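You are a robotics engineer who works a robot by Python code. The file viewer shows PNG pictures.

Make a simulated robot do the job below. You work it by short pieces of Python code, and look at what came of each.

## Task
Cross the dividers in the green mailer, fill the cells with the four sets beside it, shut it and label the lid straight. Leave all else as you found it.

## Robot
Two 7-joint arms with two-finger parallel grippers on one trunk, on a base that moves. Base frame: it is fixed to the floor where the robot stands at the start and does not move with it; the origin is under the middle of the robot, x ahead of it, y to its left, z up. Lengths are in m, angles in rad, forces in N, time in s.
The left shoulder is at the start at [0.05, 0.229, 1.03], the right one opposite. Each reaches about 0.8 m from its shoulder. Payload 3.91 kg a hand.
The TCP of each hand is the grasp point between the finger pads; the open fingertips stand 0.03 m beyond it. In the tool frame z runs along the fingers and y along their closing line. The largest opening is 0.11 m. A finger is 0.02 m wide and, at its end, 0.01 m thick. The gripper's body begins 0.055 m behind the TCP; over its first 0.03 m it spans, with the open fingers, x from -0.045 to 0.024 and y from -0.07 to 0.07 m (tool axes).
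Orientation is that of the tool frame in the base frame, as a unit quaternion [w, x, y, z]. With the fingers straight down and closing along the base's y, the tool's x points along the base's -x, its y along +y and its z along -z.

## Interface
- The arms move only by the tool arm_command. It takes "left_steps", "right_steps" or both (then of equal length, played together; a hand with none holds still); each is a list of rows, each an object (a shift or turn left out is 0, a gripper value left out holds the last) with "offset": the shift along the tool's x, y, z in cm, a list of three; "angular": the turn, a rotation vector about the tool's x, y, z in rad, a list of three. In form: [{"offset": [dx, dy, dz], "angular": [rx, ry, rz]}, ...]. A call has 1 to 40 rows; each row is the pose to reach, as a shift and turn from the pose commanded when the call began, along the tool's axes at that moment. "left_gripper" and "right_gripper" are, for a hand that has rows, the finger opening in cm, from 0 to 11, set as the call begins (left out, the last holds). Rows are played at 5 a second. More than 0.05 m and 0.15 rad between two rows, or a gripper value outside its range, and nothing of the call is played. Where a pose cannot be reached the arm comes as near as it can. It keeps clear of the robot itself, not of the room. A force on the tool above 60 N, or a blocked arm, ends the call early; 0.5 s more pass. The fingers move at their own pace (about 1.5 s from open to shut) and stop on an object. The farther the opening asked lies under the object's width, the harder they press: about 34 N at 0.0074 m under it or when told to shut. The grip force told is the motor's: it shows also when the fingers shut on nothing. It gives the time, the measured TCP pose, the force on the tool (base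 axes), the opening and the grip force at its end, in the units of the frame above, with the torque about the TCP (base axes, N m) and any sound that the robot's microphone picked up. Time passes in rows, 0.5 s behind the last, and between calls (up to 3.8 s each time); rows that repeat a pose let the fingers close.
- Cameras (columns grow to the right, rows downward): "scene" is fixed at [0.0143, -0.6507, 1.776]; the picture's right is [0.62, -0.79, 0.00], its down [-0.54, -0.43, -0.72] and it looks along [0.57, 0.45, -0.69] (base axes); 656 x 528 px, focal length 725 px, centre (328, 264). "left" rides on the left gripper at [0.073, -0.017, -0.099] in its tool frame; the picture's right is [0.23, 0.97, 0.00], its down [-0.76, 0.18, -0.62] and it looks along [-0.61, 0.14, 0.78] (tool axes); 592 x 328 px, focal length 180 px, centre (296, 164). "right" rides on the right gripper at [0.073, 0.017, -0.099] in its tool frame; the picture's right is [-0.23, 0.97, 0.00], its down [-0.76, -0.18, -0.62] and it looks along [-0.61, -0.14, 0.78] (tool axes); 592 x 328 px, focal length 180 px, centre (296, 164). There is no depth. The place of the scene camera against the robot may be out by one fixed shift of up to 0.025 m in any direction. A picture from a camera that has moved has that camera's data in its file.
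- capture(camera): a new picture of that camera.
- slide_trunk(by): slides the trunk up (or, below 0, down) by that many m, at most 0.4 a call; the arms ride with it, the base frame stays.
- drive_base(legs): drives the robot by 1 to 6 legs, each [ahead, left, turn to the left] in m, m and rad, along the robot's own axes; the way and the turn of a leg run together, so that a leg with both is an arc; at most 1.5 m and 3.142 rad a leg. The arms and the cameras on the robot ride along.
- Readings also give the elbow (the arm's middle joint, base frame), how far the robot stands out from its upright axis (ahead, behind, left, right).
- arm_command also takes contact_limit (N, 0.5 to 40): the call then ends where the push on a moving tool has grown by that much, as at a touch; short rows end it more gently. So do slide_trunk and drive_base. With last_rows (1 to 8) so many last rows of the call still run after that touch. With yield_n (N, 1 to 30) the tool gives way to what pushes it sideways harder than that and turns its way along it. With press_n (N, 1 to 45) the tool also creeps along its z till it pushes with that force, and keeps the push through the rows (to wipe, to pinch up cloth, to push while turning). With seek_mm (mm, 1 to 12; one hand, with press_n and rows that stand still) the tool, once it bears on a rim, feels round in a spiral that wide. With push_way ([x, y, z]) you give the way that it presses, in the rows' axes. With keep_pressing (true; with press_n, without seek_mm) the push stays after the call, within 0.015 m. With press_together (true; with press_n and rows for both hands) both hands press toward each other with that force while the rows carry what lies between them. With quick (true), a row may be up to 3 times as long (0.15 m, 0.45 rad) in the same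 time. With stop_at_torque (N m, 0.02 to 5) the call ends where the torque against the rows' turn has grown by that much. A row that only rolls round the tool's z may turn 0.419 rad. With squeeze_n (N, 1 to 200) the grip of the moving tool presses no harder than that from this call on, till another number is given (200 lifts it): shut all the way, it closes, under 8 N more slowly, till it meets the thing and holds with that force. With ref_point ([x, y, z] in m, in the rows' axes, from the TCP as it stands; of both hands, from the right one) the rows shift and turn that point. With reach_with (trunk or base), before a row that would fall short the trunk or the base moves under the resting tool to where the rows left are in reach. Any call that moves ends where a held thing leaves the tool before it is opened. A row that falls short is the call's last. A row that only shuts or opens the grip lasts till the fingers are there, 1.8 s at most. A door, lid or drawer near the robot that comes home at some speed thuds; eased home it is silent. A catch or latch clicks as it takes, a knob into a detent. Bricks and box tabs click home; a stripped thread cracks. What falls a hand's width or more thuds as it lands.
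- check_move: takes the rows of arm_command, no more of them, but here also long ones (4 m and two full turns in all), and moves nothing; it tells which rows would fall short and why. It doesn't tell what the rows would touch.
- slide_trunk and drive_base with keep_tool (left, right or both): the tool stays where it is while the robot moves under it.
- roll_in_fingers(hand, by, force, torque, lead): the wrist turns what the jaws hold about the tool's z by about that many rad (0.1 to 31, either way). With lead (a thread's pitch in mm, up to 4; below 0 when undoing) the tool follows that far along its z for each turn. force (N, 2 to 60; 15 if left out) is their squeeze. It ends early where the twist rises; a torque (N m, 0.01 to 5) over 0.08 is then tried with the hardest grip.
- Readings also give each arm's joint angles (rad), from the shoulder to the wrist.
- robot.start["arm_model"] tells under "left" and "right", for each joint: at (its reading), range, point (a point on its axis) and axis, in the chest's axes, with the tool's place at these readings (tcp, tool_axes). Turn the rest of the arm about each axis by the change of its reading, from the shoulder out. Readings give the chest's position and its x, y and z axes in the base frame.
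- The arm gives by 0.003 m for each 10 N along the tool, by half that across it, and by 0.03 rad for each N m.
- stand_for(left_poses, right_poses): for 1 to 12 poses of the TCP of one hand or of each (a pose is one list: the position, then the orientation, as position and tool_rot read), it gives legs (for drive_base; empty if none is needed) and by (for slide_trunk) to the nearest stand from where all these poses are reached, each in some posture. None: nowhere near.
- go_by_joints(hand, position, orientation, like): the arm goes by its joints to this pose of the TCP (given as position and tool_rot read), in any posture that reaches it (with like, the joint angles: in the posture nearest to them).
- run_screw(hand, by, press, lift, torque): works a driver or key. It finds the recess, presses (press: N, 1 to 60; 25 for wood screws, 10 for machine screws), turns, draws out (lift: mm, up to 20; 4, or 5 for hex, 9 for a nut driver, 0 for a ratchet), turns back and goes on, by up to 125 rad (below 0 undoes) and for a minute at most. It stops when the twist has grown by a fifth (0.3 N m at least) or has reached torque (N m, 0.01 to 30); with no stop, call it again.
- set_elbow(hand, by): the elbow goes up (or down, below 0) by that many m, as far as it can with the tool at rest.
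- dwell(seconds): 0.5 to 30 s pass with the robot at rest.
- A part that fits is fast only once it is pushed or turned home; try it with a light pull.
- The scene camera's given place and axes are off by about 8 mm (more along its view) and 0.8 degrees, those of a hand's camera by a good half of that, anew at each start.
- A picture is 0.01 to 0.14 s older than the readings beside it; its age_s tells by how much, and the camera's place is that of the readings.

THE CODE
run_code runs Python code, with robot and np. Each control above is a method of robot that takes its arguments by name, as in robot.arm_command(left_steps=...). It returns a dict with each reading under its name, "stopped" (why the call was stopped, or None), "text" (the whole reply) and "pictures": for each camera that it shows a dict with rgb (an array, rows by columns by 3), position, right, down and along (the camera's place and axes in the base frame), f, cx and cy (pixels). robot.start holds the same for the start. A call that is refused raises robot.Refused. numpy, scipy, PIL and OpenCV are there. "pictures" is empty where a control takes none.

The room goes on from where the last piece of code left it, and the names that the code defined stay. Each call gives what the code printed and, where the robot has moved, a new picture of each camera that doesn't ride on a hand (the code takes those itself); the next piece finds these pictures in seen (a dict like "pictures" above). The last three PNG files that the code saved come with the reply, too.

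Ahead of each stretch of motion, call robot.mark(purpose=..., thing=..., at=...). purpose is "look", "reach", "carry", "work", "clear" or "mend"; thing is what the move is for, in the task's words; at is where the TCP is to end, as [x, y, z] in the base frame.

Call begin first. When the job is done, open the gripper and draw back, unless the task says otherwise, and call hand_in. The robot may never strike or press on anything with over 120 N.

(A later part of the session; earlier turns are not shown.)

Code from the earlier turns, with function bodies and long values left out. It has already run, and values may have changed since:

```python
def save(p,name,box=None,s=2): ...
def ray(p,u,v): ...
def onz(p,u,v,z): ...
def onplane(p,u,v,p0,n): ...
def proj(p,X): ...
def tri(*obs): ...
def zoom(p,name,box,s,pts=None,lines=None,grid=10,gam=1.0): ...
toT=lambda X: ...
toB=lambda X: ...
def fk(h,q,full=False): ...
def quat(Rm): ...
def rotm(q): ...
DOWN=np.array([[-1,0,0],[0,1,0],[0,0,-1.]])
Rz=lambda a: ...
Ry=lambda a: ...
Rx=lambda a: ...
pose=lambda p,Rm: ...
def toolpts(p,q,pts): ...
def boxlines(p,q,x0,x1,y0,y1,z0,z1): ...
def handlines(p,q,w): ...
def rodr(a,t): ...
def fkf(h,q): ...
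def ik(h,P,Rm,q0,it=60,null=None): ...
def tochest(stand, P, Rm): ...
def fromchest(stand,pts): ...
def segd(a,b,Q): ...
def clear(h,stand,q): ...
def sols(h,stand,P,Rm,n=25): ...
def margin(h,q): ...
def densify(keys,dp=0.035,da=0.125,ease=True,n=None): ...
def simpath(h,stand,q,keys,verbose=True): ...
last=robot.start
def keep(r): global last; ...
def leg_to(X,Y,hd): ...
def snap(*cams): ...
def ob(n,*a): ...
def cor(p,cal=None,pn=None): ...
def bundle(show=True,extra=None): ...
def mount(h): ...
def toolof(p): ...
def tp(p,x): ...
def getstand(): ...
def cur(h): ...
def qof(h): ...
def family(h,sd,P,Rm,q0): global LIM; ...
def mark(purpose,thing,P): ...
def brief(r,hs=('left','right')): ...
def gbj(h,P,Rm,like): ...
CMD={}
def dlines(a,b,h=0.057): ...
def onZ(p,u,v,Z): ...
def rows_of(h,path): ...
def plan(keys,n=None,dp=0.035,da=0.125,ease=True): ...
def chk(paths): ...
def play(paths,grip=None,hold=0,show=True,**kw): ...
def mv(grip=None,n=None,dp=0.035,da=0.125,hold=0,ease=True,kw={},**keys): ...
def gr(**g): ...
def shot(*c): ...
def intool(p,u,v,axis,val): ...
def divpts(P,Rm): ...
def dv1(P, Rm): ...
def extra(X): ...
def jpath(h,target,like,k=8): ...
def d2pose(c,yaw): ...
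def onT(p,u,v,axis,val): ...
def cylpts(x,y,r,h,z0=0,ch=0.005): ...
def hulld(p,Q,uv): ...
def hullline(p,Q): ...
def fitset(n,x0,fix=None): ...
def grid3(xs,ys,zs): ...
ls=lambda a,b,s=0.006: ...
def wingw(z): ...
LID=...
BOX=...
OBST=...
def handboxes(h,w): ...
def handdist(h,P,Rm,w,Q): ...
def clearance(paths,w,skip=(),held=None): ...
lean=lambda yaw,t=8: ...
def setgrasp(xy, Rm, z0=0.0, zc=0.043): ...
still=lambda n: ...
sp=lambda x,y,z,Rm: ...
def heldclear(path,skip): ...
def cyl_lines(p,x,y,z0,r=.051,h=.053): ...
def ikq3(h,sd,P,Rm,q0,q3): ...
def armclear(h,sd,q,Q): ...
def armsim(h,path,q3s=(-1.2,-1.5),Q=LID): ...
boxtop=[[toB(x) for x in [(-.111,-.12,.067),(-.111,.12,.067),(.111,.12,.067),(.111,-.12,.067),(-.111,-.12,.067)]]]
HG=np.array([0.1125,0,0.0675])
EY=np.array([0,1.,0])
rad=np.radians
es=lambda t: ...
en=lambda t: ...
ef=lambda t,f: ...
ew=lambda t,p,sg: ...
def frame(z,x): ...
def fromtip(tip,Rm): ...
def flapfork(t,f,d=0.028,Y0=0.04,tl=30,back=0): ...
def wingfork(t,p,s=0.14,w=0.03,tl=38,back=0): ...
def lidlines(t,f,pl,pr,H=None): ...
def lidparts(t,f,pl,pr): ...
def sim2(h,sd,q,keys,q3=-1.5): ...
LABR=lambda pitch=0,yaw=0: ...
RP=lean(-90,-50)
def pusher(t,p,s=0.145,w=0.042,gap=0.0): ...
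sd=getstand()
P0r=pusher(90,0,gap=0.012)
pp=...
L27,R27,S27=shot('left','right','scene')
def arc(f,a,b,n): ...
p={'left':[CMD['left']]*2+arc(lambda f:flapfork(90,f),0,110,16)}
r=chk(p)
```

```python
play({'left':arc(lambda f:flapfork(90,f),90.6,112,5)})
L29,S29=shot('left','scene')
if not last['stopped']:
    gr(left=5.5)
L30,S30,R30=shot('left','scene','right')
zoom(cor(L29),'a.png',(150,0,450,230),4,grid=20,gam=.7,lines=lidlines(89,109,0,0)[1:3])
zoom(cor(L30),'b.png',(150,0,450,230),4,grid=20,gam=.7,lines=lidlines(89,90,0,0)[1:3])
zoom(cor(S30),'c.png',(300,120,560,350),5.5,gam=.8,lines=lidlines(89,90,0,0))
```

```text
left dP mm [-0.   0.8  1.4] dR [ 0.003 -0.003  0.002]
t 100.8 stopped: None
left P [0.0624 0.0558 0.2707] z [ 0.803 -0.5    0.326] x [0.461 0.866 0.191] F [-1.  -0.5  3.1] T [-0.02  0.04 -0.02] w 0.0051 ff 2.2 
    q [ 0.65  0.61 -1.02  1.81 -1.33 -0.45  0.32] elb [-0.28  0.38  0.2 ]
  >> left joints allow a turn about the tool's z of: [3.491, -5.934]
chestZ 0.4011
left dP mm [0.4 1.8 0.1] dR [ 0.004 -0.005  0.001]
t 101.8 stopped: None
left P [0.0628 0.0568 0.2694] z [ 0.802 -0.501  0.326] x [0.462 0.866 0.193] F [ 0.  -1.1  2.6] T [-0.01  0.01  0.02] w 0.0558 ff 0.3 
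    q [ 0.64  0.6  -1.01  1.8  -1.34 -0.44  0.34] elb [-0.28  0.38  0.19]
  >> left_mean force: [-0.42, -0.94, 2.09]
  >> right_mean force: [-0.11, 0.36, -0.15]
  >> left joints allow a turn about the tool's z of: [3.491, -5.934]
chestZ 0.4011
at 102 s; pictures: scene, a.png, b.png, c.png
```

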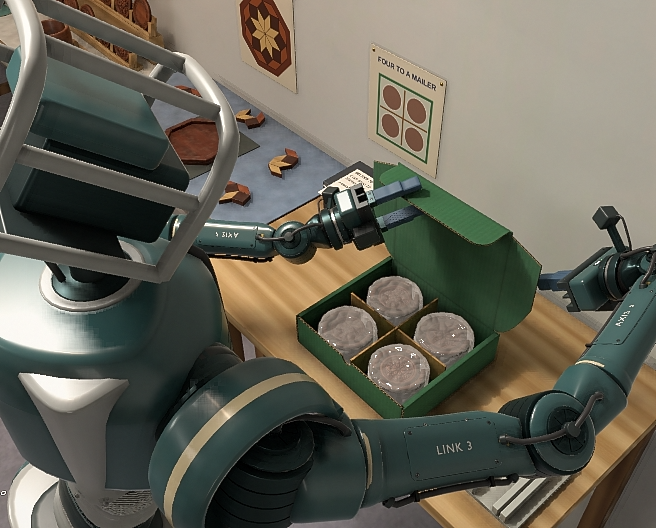

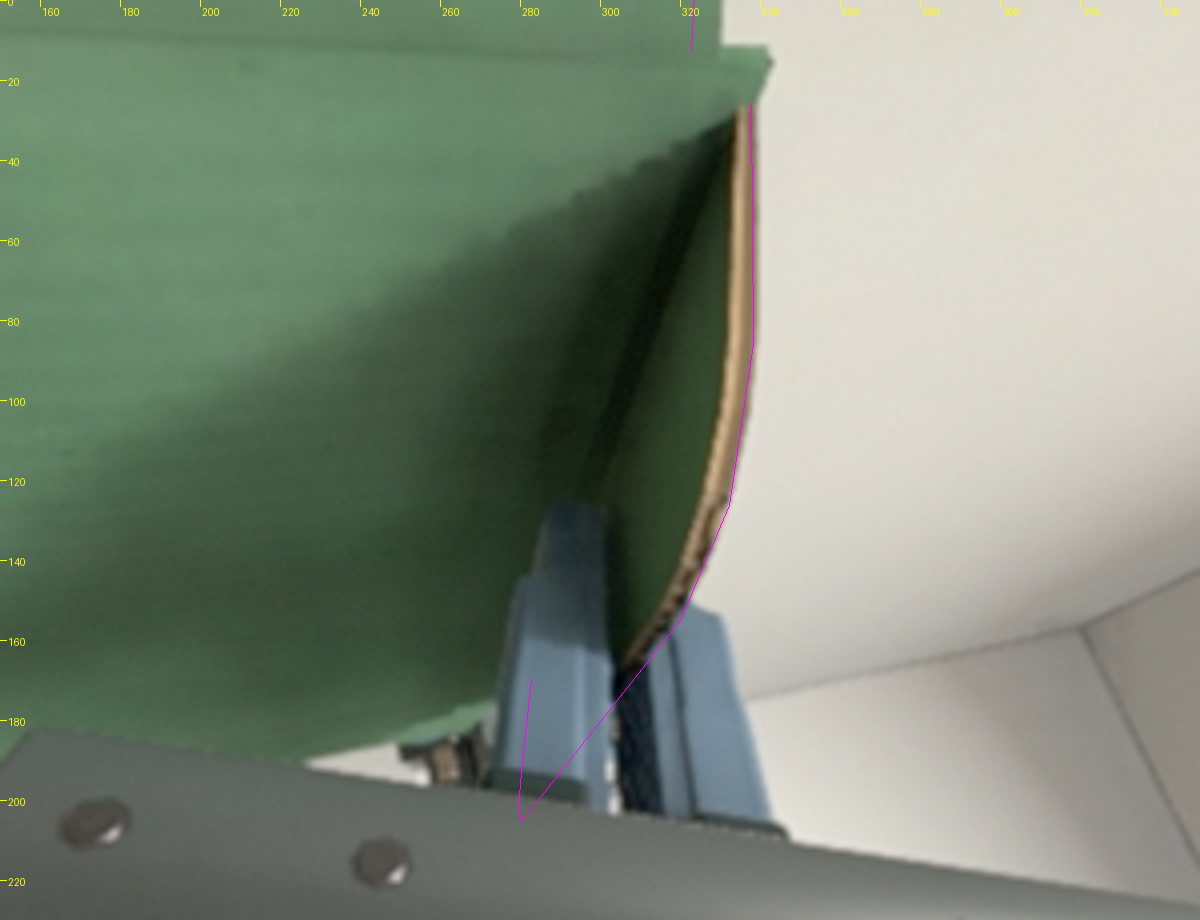

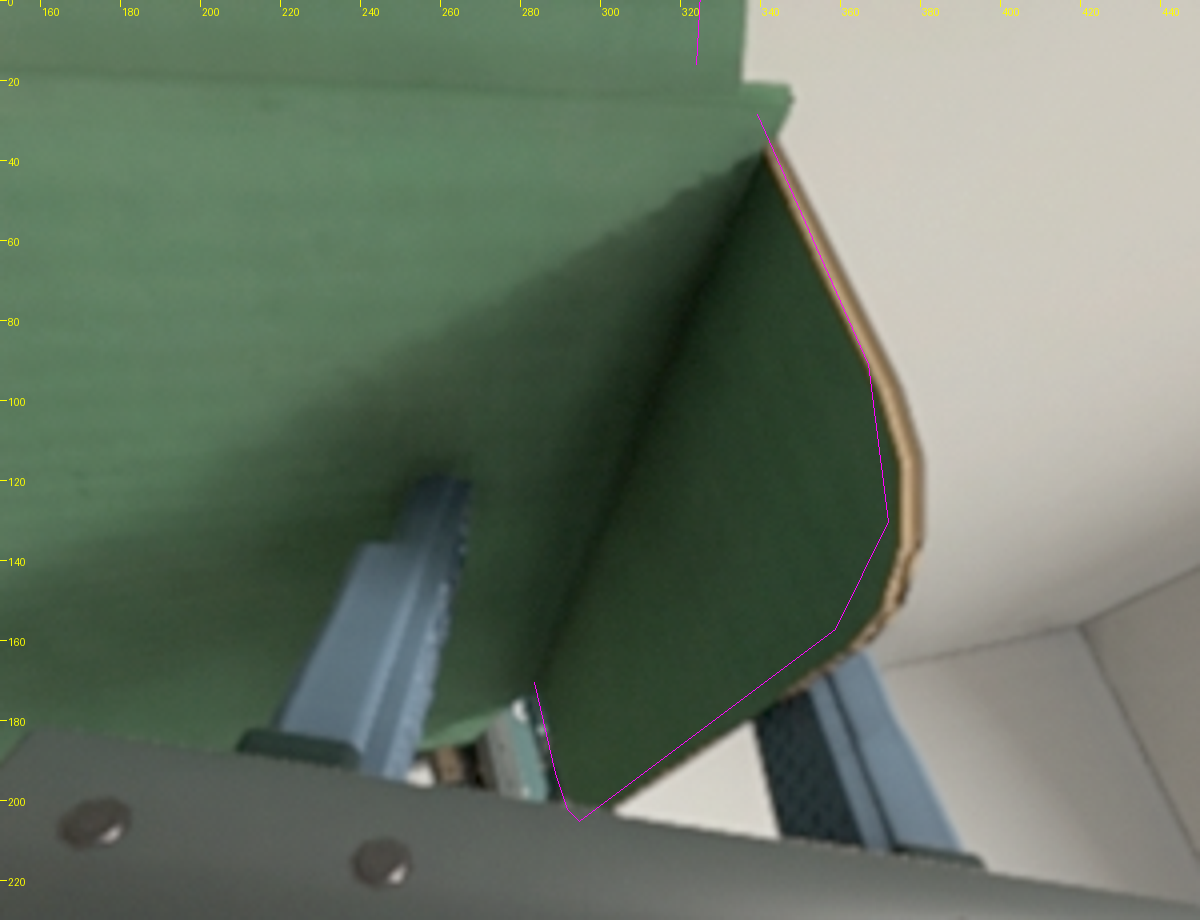

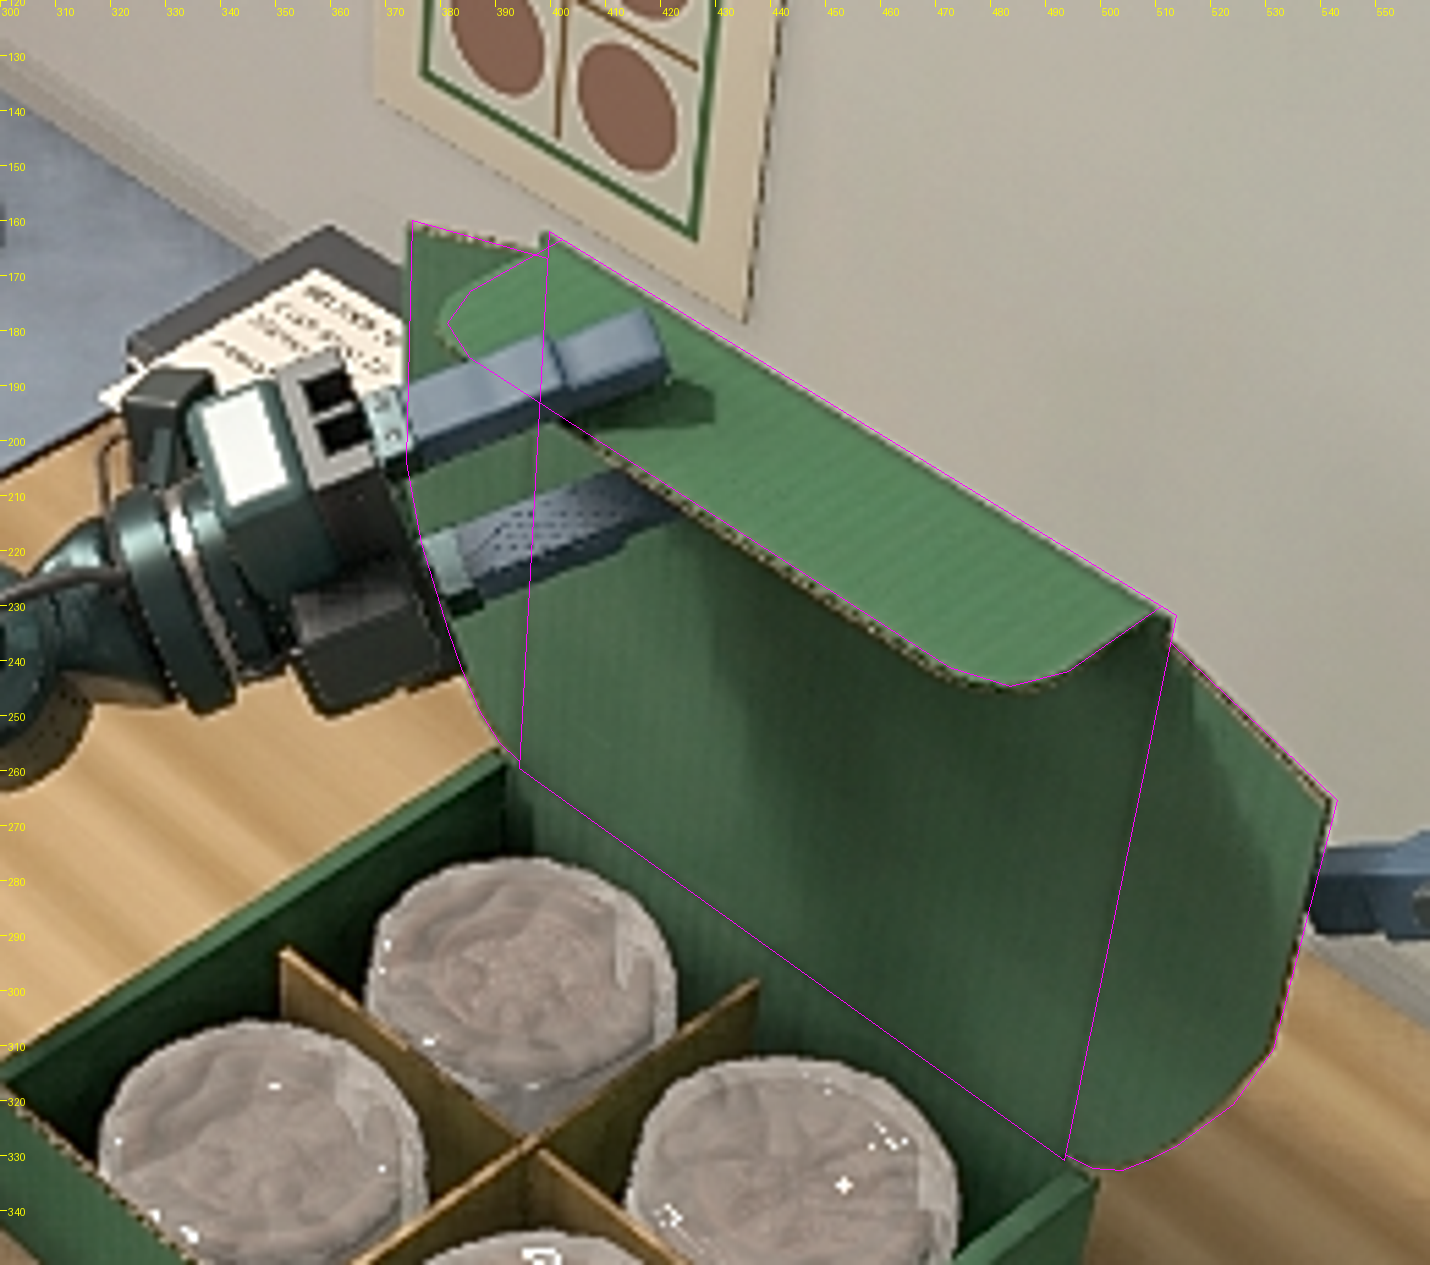

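```python
for t,f,d,tl in ((90,130,.03,30),(90,135,.031,30),(90,140,.033,30),(90,140,.033,38),(92,145,.035,30)):
    P,Rm=flapfork(t,f,d=d,tl=tl); parts=lidparts(t,f,0,0)
    print(t,f,tl,{k:round(1000*handdist('left',P,Rm,.006,v)) for k,v in list(parts.items())+[('box',BOX),('C',OBST['C'])]})
    q,e=ikq3('left',sd,P,Rm,qof('left'),-1.0); w=fromchest(sd,fkf('left',q)[2]); print('    ',q.round(2),e,'elb',w[3].round(3),'wr',w[5].round(3),'arm-box',round(armclear('left',sd,q,BOX),3))
p={'left':[CMD['left']]*3+arc(lambda f:flapfork(90,f,d=.028+(f-112)/24*.003),112,136,5)}
chk(p)
```

```text
90 130 30 {'panel': 11, 'flap': 3, 'wl': 37, 'wr': 150, 'box': 28, 'C': 46}
     [ 0.61  0.5  -1.    1.54 -2.16 -0.65  0.92] 3.795665911874207e-09 elb [-0.275  0.355  0.175] wr [-0.056  0.15   0.148] arm-box 0.047
90 135 30 {'panel': 10, 'flap': 3, 'wl': 29, 'wr': 149, 'box': 14, 'C': 33}
     [ 0.62  0.46 -1.    1.45 -2.3  -0.75  1.  ] 3.5238055351365213e-09 elb [-0.27   0.344  0.173] wr [-0.044  0.15   0.133] arm-box 0.033
90 140 30 {'panel': 9, 'flap': 3, 'wl': 23, 'wr': 149, 'box': 0, 'C': 22}
     [ 0.63  0.42 -1.    1.35 -2.41 -0.85  1.06] 1.8830020901369544e-09 elb [-0.264  0.333  0.171] wr [-0.031  0.15   0.118] arm-box 0.019
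90 140 38 {'panel': 8, 'flap': 3, 'wl': 13, 'wr': 150, 'box': 24, 'C': 50}
     [ 0.67  0.48 -1.    1.35 -2.57 -0.8   1.23] 4.891900965705767e-09 elb [-0.26   0.349  0.183] wr [-0.02   0.175  0.131] arm-box 0.043
92 145 30 {'panel': 7, 'flap': 3, 'wl': 17, 'wr': 149, 'box': -8, 'C': 19}
     [ 0.66  0.38 -1.    1.24 -2.48 -0.93  1.11] 9.520239653020613e-10 elb [-0.255  0.32   0.172] wr [-0.015  0.15   0.109] arm-box 0.011
check 8 rows: every row is in reach
at 102 s; pictures: scene
```

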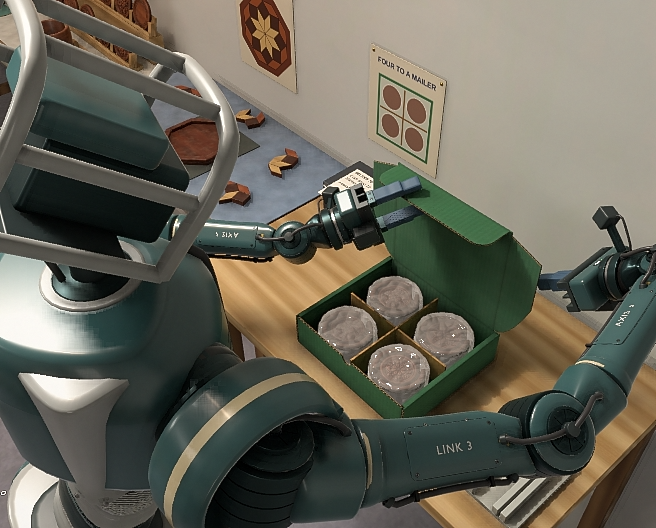

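```python
gr(left=0.5)
L31=shot('left')
zoom(cor(L31),'a.png',(150,0,450,230),4,grid=20,gam=.7,lines=lidlines(89,109,0,0)[1:3])
```

```text
left dP mm [0.3 2.  0.4] dR [ 0.003 -0.003  0.002]
t 102.8 stopped: None
left P [0.0628 0.057  0.2697] z [ 0.803 -0.5    0.326] x [0.461 0.866 0.191] F [-1.1  0.5  3.4] T [ 0.03  0.03 -0.02] w 0.0056 ff 1.3 
    q [ 0.64  0.6  -1.01  1.81 -1.34 -0.44  0.33] elb [-0.28  0.38  0.19]
  >> left_mean force: [-0.93, 0.07, 2.58]
  >> right_mean force: [0.08, -0.32, -0.13]
  >> left joints allow a turn about the tool's z of: [3.491, -5.934]
chestZ 0.4011
at 103 s; pictures: scene, a.png
```

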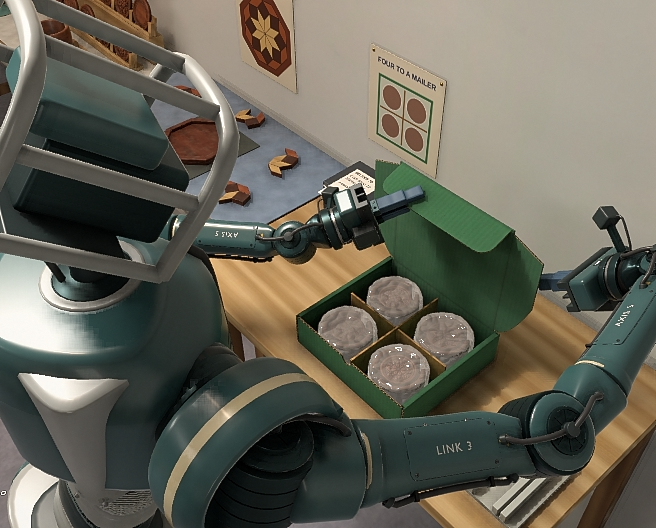

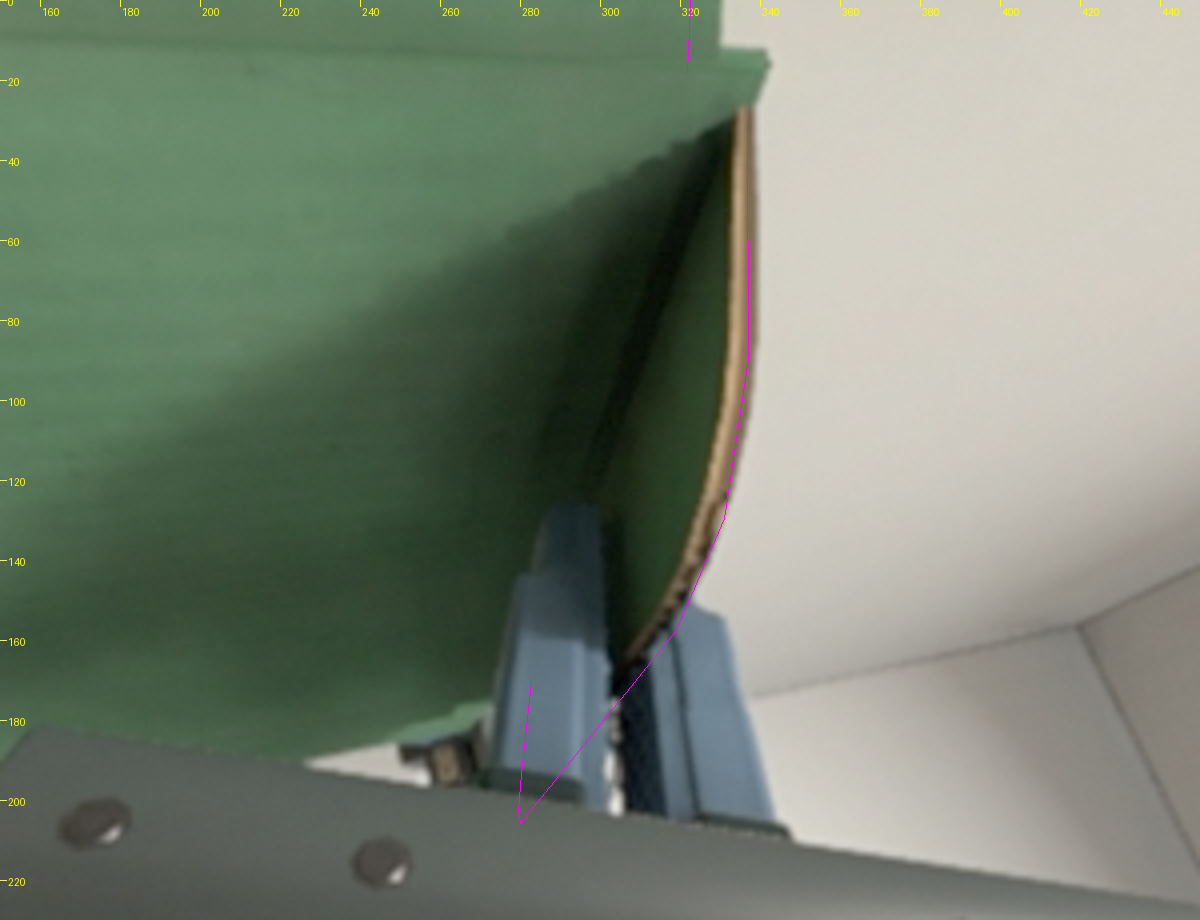

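```python
WS,WW,WT=0.163,0.031,35
wf=lambda t,p,back=0:wingfork(t,p,s=WS,w=WW,tl=WT,back=back)
for f in (0,20,45):
  for t,p in ((90,0),(90,45),(90,94),(35,94),(32,94)):
    P,Rm=wf(t,p); parts=lidparts(t,f,p,p); print(f,t,p,{k:round(1000*handdist('left',P,Rm,.006,v)) for k,v in list(parts.items())+[('box',BOX),('table',grid3(ls(-.165,.1,.01),ls(0,.3,.01),[0]))] if k!='wr'})
CMD['left']=(CMD['left'][0]+[.0002,.0012,.0005],CMD['left'][1])
def wpre(b): 
    P,Rm=wf(90,0); return (P-Rm[:,2]*b,Rm)
keys=[flapfork(90,f,back=b,Y0=y) for f,b,y in ((95,.003,.043),(75,.009,.052),(55,.018,.066),(35,.038,.09))]+[(np.array([.095,.165,.355]),Rx(-33)@Ry(-12)@Rz(-90)@DOWN),(wpre(.062)[0]+[0,0.004,.006],wpre(0)[1]),wpre(.035),wf(90,0)]
pp=plan(dict(left=keys),dp=.025); r=chk(pp)
parts=lidparts(90,20,0,0)
print([round(1000*handdist('left',P,Rm,.024,parts['wl'])) for P,Rm in pp['left']])
print([round(1000*handdist('left',P,Rm,.024,parts['flap'])) for P,Rm in pp['left']])
print([round(1000*handdist('left',P,Rm,.024,parts['panel'])) for P,Rm in pp['left']])
```

```text
0 90 0 {'panel': 23, 'flap': 52, 'wl': 3, 'box': 160, 'table': 225}
0 90 45 {'panel': 23, 'flap': 50, 'wl': 3, 'box': 158, 'table': 225}
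0 90 94 {'panel': 22, 'flap': 45, 'wl': 3, 'box': 158, 'table': 225}
0 35 94 {'panel': 22, 'flap': 45, 'wl': 3, 'box': 45, 'table': 32}
0 32 94 {'panel': 22, 'flap': 45, 'wl': 3, 'box': 34, 'table': 18}
20 90 0 {'panel': 23, 'flap': 52, 'wl': 3, 'box': 160, 'table': 225}
20 90 45 {'panel': 23, 'flap': 41, 'wl': 3, 'box': 158, 'table': 225}
20 90 94 {'panel': 22, 'flap': 28, 'wl': 3, 'box': 158, 'table': 225}
20 35 94 {'panel': 22, 'flap': 28, 'wl': 3, 'box': 45, 'table': 32}
20 32 94 {'panel': 22, 'flap': 28, 'wl': 3, 'box': 34, 'table': 18}
45 90 0 {'panel': 23, 'flap': 53, 'wl': 3, 'box': 160, 'table': 225}
45 90 45 {'panel': 23, 'flap': 33, 'wl': 3, 'box': 158, 'table': 225}
45 90 94 {'panel': 22, 'flap': 5, 'wl': 3, 'box': 158, 'table': 225}
45 35 94 {'panel': 22, 'flap': 5, 'wl': 3, 'box': 45, 'table': 32}
45 32 94 {'panel': 22, 'flap': 5, 'wl': 3, 'box': 34, 'table': 18}
check 21 rows: every row is in reach
[63, 66, 68, 69, 68, 66, 64, 63, 64, 69, 72, 68, 62, 60, 58, 48, 36, 20, 12, 12, 12]
[23, 21, 19, 17, 15, 13, 10, 7, 4, 0, 6, 7, 9, 21, 31, 50, 66, 63, 55, 54, 52]
[16, 20, 24, 29, 32, 35, 37, 41, 46, 55, 62, 59, 52, 51, 54, 56, 63, 57, 41, 30, 26]
at 103 s; pictures: scene
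```

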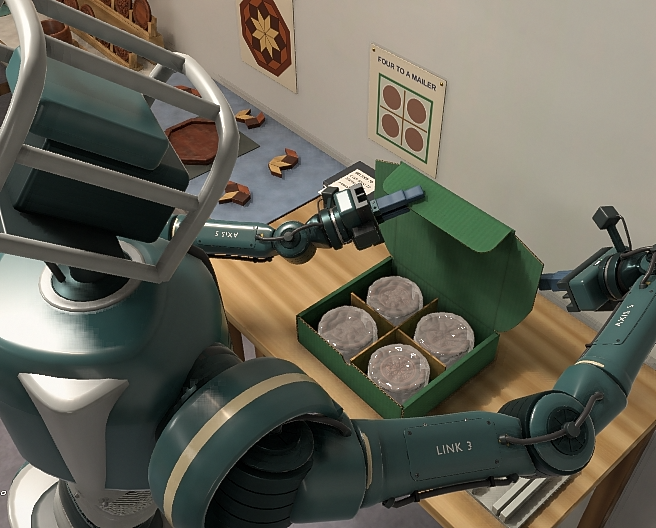

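```python
pp=plan(dict(left=keys[:5]+[wpre(.058)]),dp=.025)
mark('reach','left side flap of the lid',wf(90,0)[0])
play(pp,{'left':2.4})
L32,S32=shot('left','scene')
zoom(cor(L32),'a.png',(0,0,592,328),2.5,grid=50,lines=lidlines(90,20,0,0)[2:3])
zoom(cor(S32),'b.png',(300,120,560,350),5.5,gam=.8,lines=lidlines(90,20,0,0)+lidlines(90,40,0,0)[1:2]+lidlines(90,60,0,0)[1:2])
```

```text
left dP mm [-0.5  0.1  0.5] dR [ 0.003  0.001 -0.001]
t 107.1 stopped: None
left P [0.112  0.1988 0.3031] z [-0.001 -0.571 -0.821] x [ 0.     0.821 -0.571] F [ 0.6 -0.6 -0.4] T [-0.01  0.02 -0.01] w 0.0237 ff 0.0 
    q [ 1.55  0.57 -1.29  0.91  1.96 -1.57 -1.21] elb [-0.18  0.38  0.4 ]
  >> left joints allow a turn about the tool's z of: [1.745, -4.363]
chestZ 0.4026
at 107 s; pictures: scene, a.png, b.png
```

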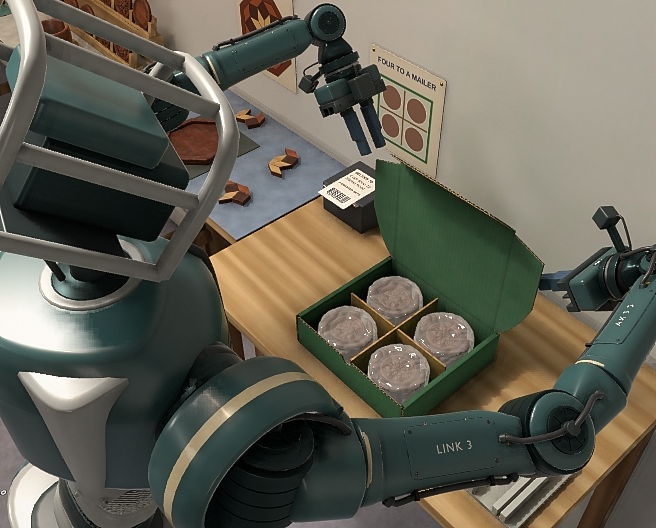

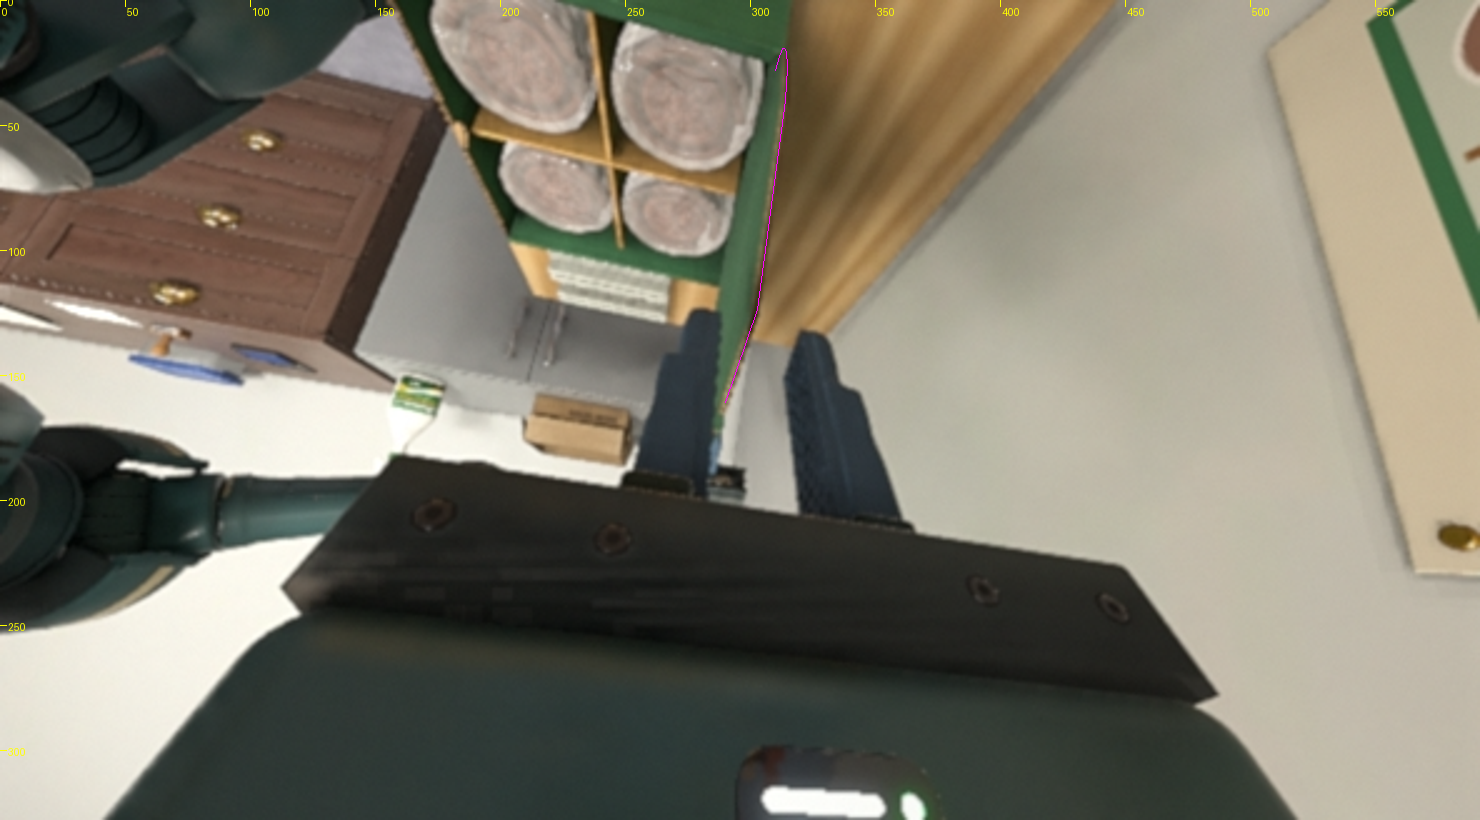

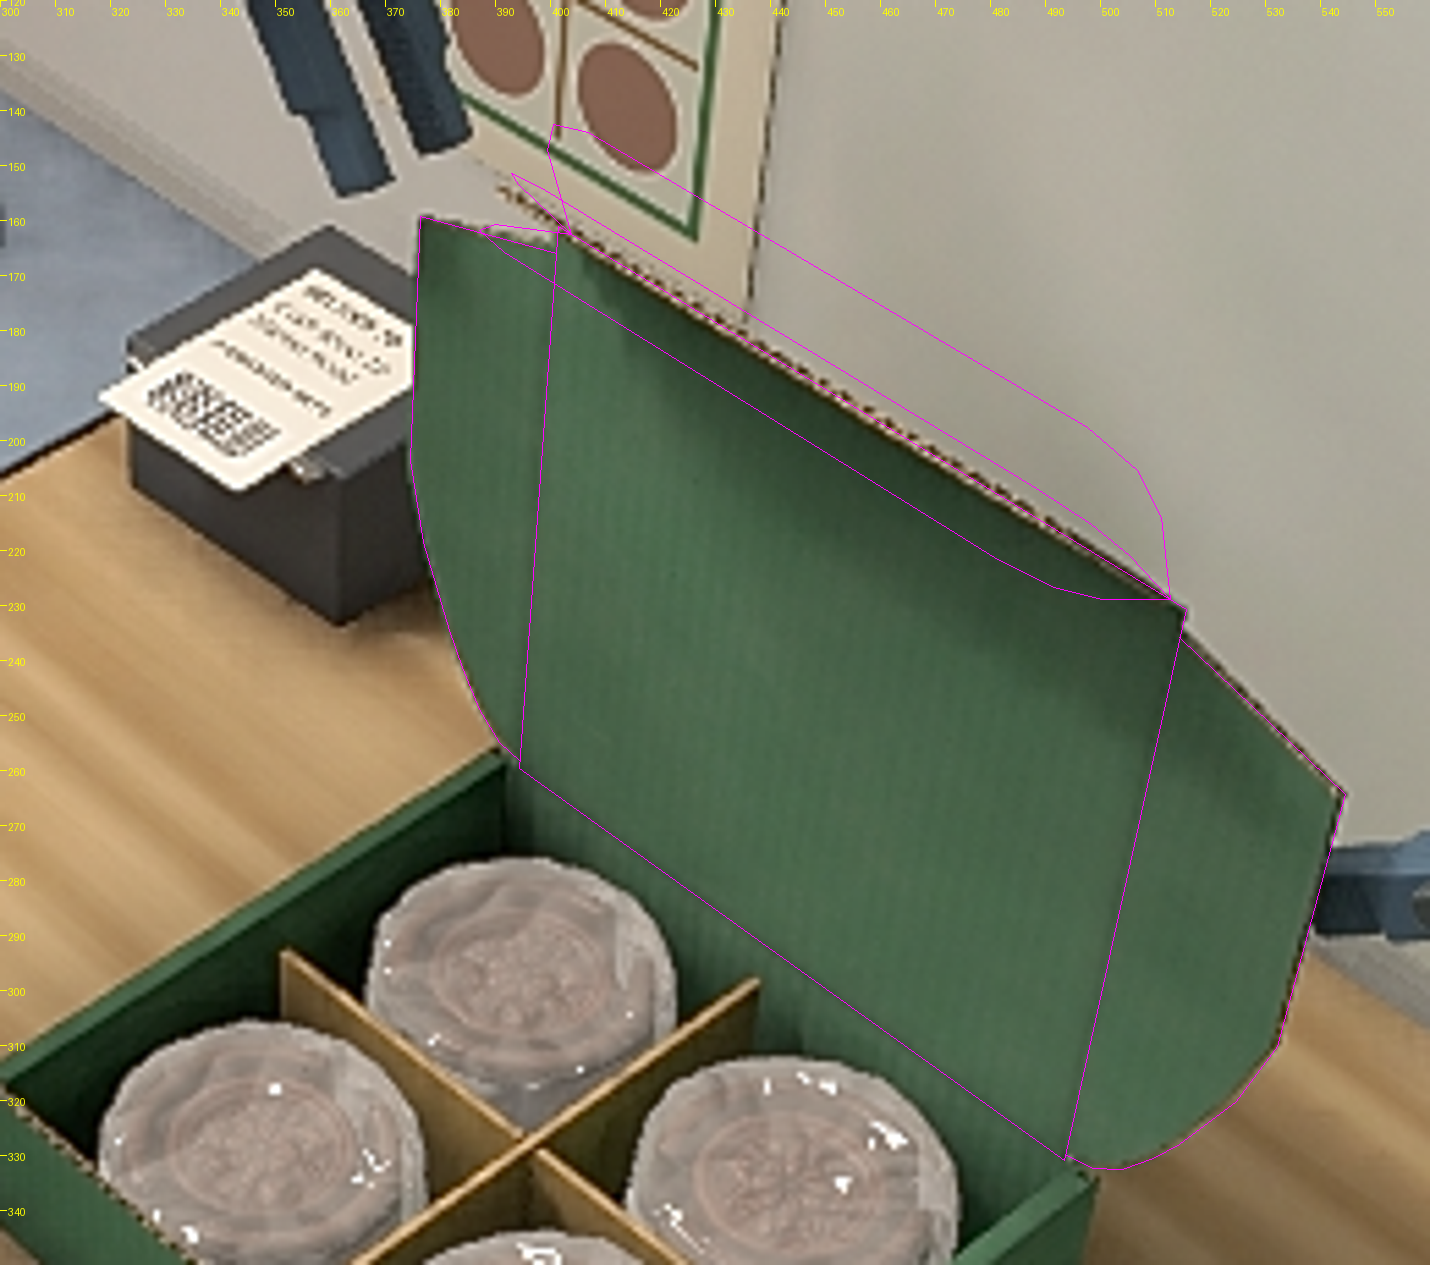

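```python
WS,WW,WT=0.161,0.031,36
mv(left=[wf(90,0)],right=[pusher(90,0,gap=.003)],n=4)
p={'left':[CMD['left']]*2+arc(lambda a:wf(90,a),0,93.5,14),'right':[CMD['right']]*2+arc(lambda a:pusher(90,a),-1,90,14)}
r=chk(p)
parts=lidparts(90,46,90,90)
print([round(1000*handdist('right',P,Rm,0,parts['flap'])) for P,Rm in p['right']],[round(1000*handdist('right',P,Rm,0,parts['panel'])) for P,Rm in p['right']])
if 'every row' in r['text'] and not last['stopped']:
    mark('work','side flaps of the lid',wf(90,93.5)[0])
    play(p,{'left':0.5},hold=0)
    L33,R33,S33=shot('left','right','scene')
    zoom(cor(L33),'a.png',(0,0,592,328),2.5,grid=50,lines=lidlines(90,46,90,90)[2:3])
    zoom(cor(R33),'b.png',(0,0,592,328),2.5,grid=50,lines=lidlines(90,46,90,90)[3:])
    zoom(cor(S33),'c.png',(300,120,560,350),5.5,gam=.8,lines=lidlines(90,46,90,90))
```

```text
left dP mm [ 0.9  0.6 -0.5] dR [ 0.003  0.002 -0.   ]
right dP mm [ 0.4 -1.7  0.8] dR [-0.002  0.002 -0.002]
t 108.3 stopped: None
left P [0.1134 0.1665 0.2523] z [-0.002 -0.585 -0.811] x [-0.001  0.811 -0.585] F [-0.3 -0.1 -0.2] T [ 0.02 -0.01  0.03] w 0.0237 ff 0.0 
    q [ 1.48  0.55 -1.34  0.95  1.99 -1.44 -1.2 ] elb [-0.17  0.37  0.38]
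right P [ 0.1279 -0.1902  0.2249] z [ 0.     0.765 -0.644] x [0.003 0.644 0.765] F [ 0.4  0.6 -0.1] T [-0.01 -0.01  0.01] w 0.0 ff 26.3 
    q [ 1.23  0.52 -0.9   0.83 -1.27  1.52 -1.34] elb [-0.17 -0.37  0.32]
  >> left joints allow a turn about the tool's z of: [1.745, -4.363]
  >> right joints allow a turn about the tool's z of: [4.363, -1.571]
chestZ 0.3994
check 16 rows: every row is in reach
[89, 89, 89, 88, 88, 87, 85, 83, 81, 79, 77, 74, 69, 65, 61, 59] [42, 42, 42, 42, 41, 39, 37, 34, 32, 29, 27, 25, 23, 22, 21, 21]
left resync
left dP mm [20.  41.8  0.2] dR [ 0.01   0.    -0.979]
right resync
right dP mm [ 18.1 -34.   -0.3] dR [-0.     0.004 -0.001]
t 110.8 stopped: stopped in row 10 (left hand): the held thing left the tool; the commanded pose is now the measured one
left P [0.084  0.1562 0.253 ] z [ 0.36  -0.46  -0.812] x [-0.489  0.648 -0.584] F [ 0.7  2.1 -0.3] T [-0.02 -0.01 -0.06] w 0.0054 ff 1.6 
    q [ 1.48  0.8  -1.44  1.57  1.62 -1.03 -0.2 ] elb [-0.22  0.43  0.39]
right P [ 0.0991 -0.182   0.2238] z [-0.001  0.766 -0.643] x [0.004 0.643 0.766] F [-0.  -0.3 -0.3] T [ 0.04 -0.02 -0.03] w 0.0 ff 26.7 
    q [ 1.14  0.61 -0.89  1.06 -1.26  1.46 -1.24] elb [-0.19 -0.4   0.3 ]
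  >> left joints allow a turn about the tool's z of: [2.793, -3.142]
  >> right joints allow a turn about the tool's z of: [4.363, -1.745]
  >> stopped in row 10 (left hand): the held thing left the tool; the commanded pose is now the measured one
chestZ 0.4051
at 111 s; pictures: scene, a.png, b.png, c.png
```

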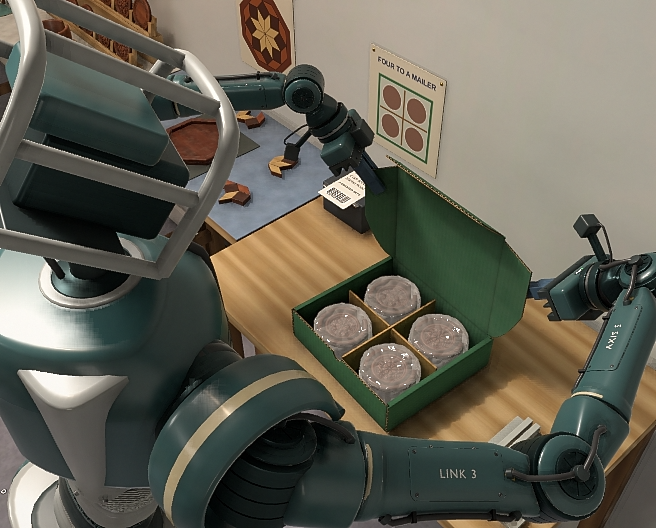

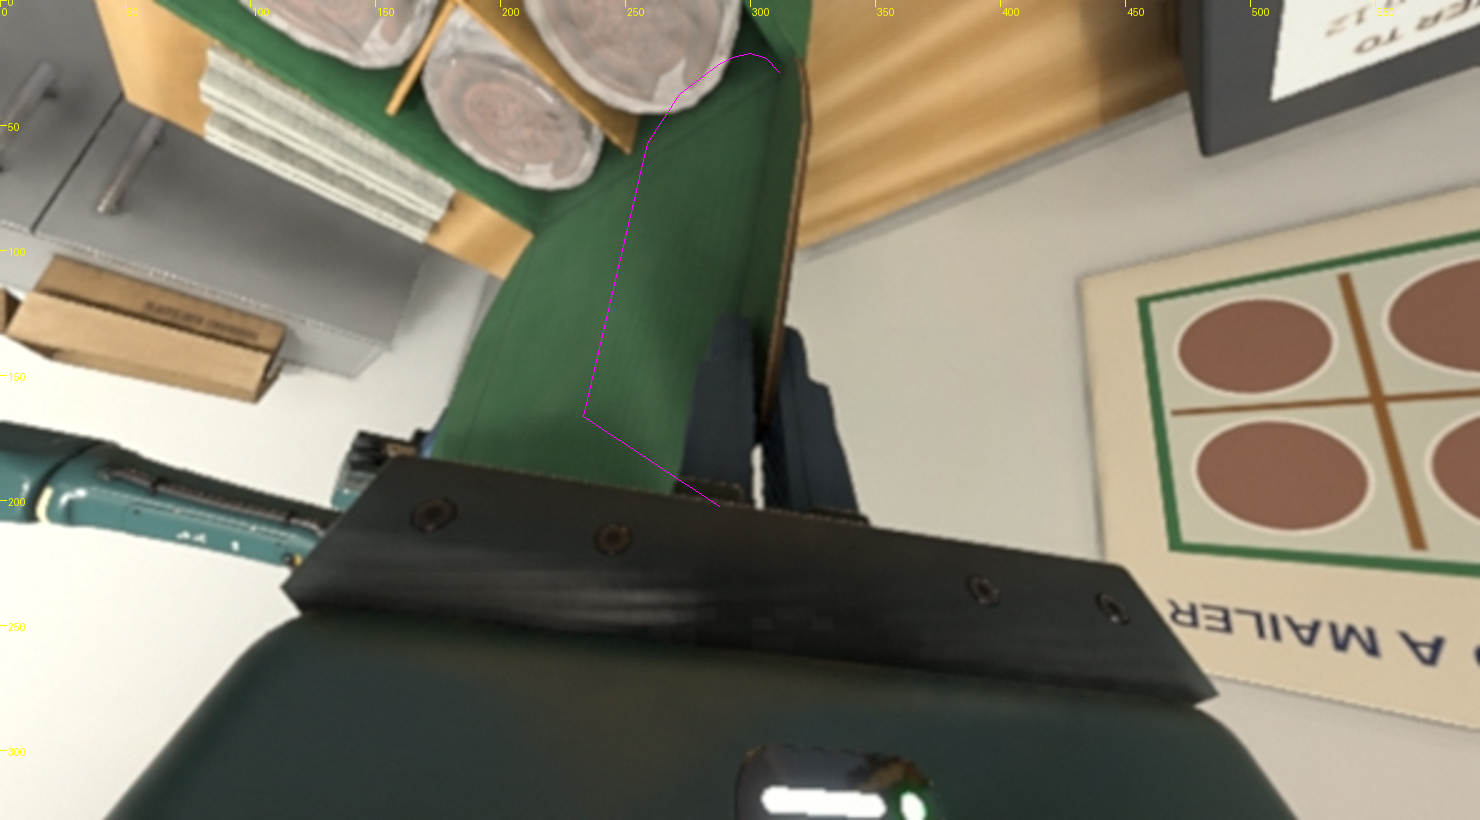

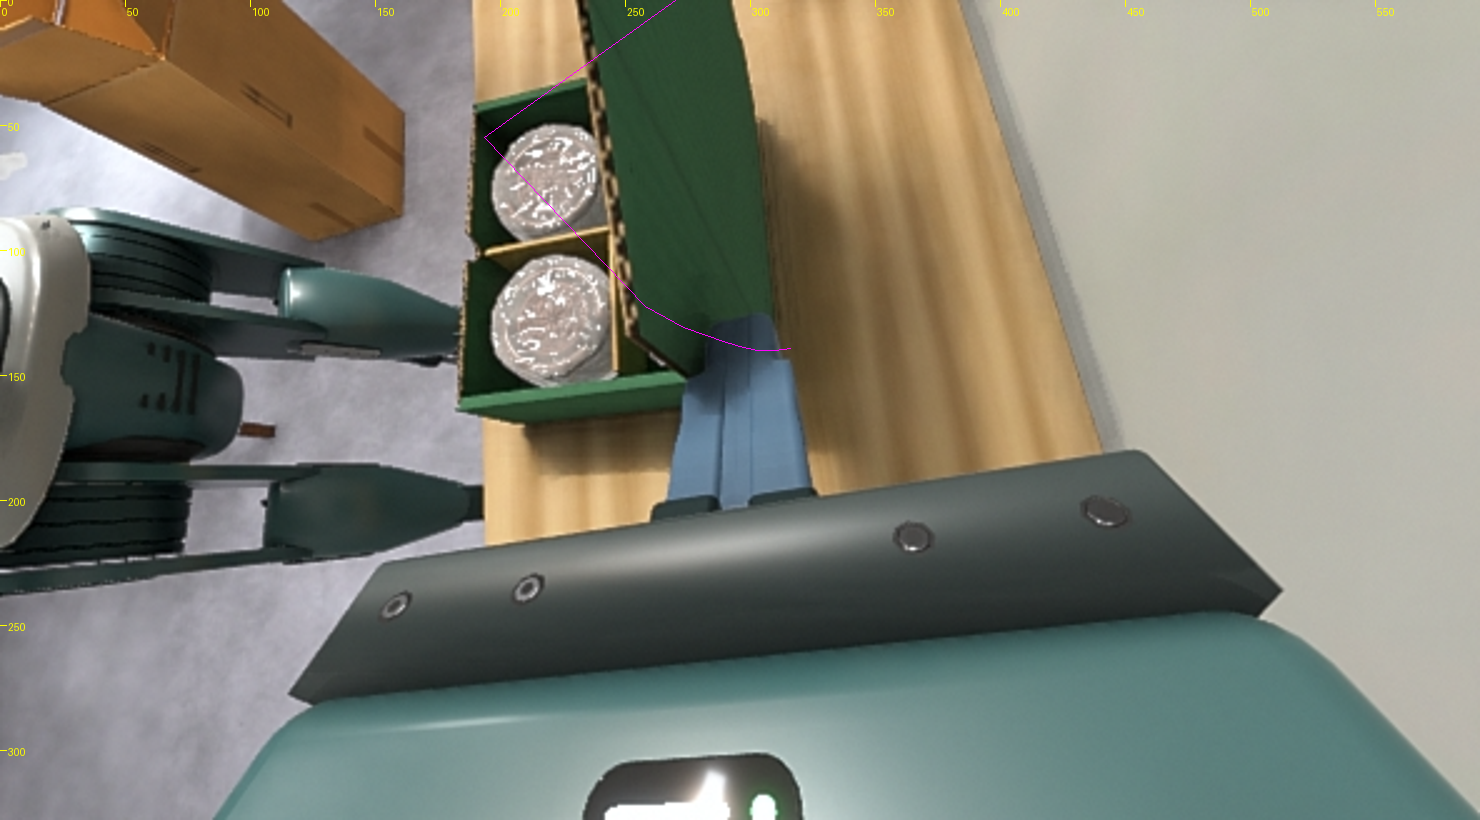

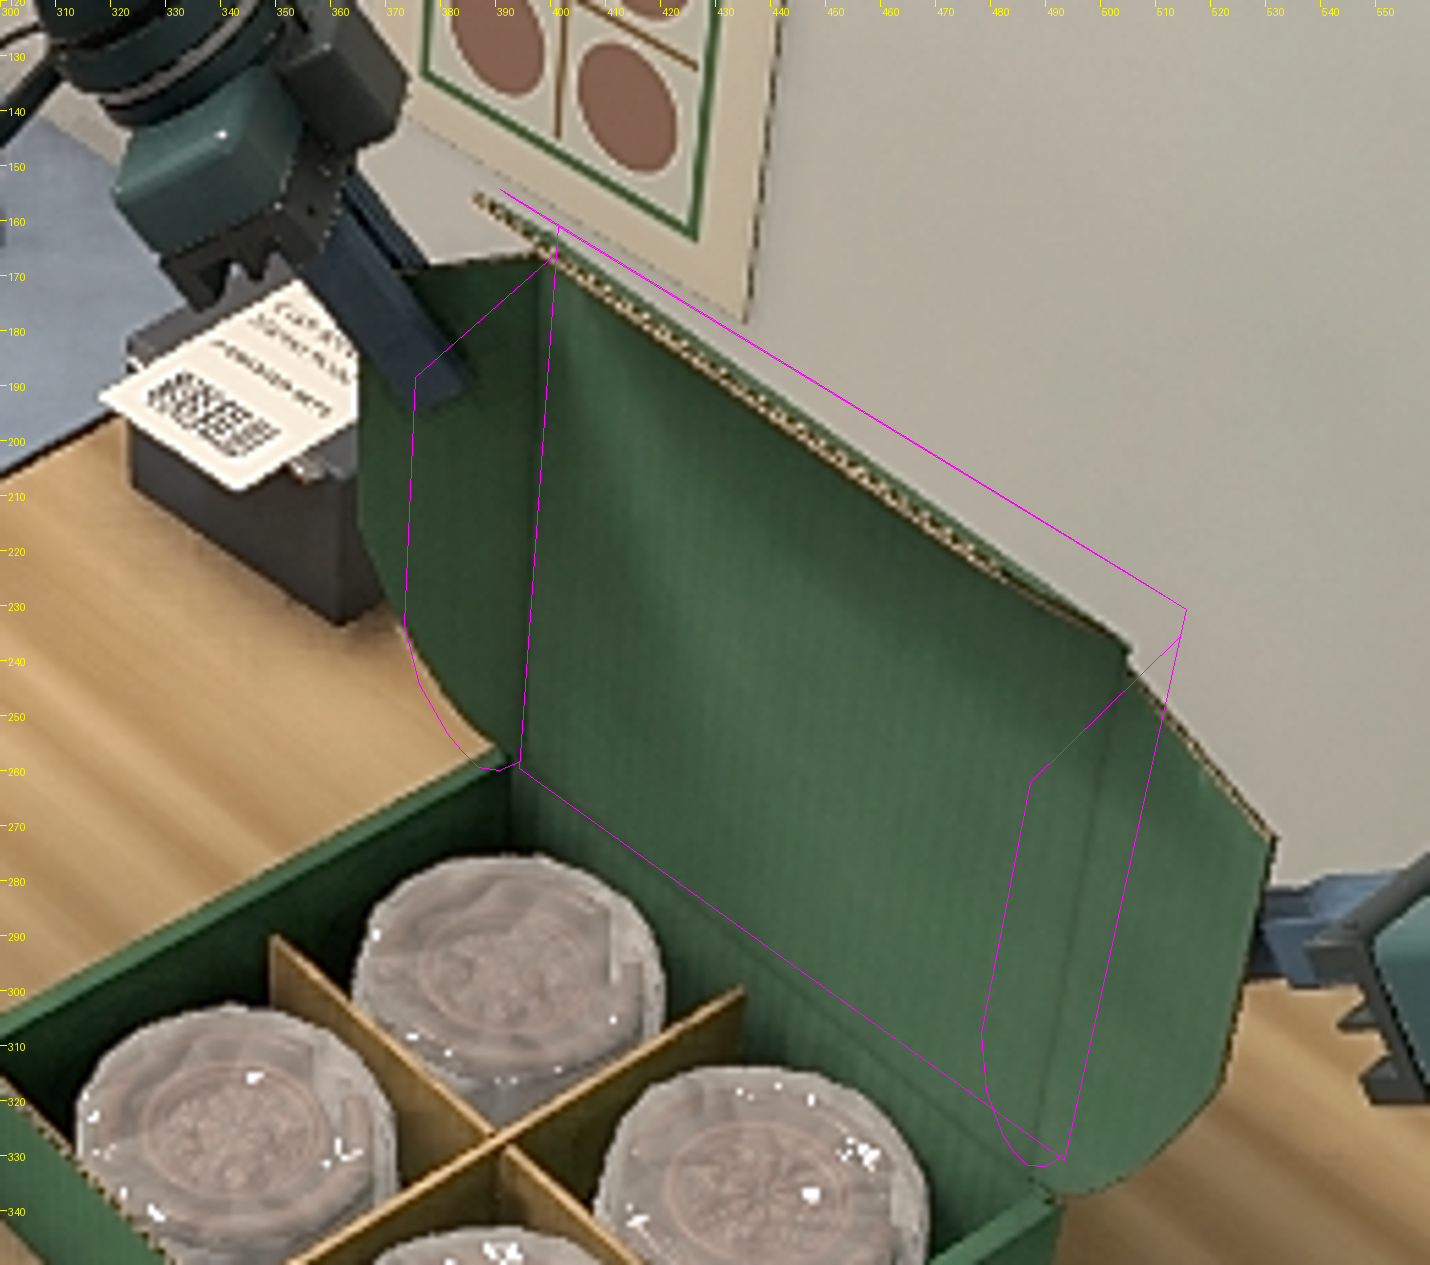

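```python
L34,R34,S34=shot('left','right','scene')
zoom(S34,'a.png',(260,130,600,460),3,lines=boxtop+lidlines(90,46,37,15))
zoom(L34,'b.png',(0,0,592,328),2,lines=boxtop+lidlines(90,46,37,15))
zoom(R34,'c.png',(0,0,592,328),2,lines=boxtop+lidlines(90,46,37,15))
```

```text
at 111 s; pictures: a.png, b.png, c.png
```

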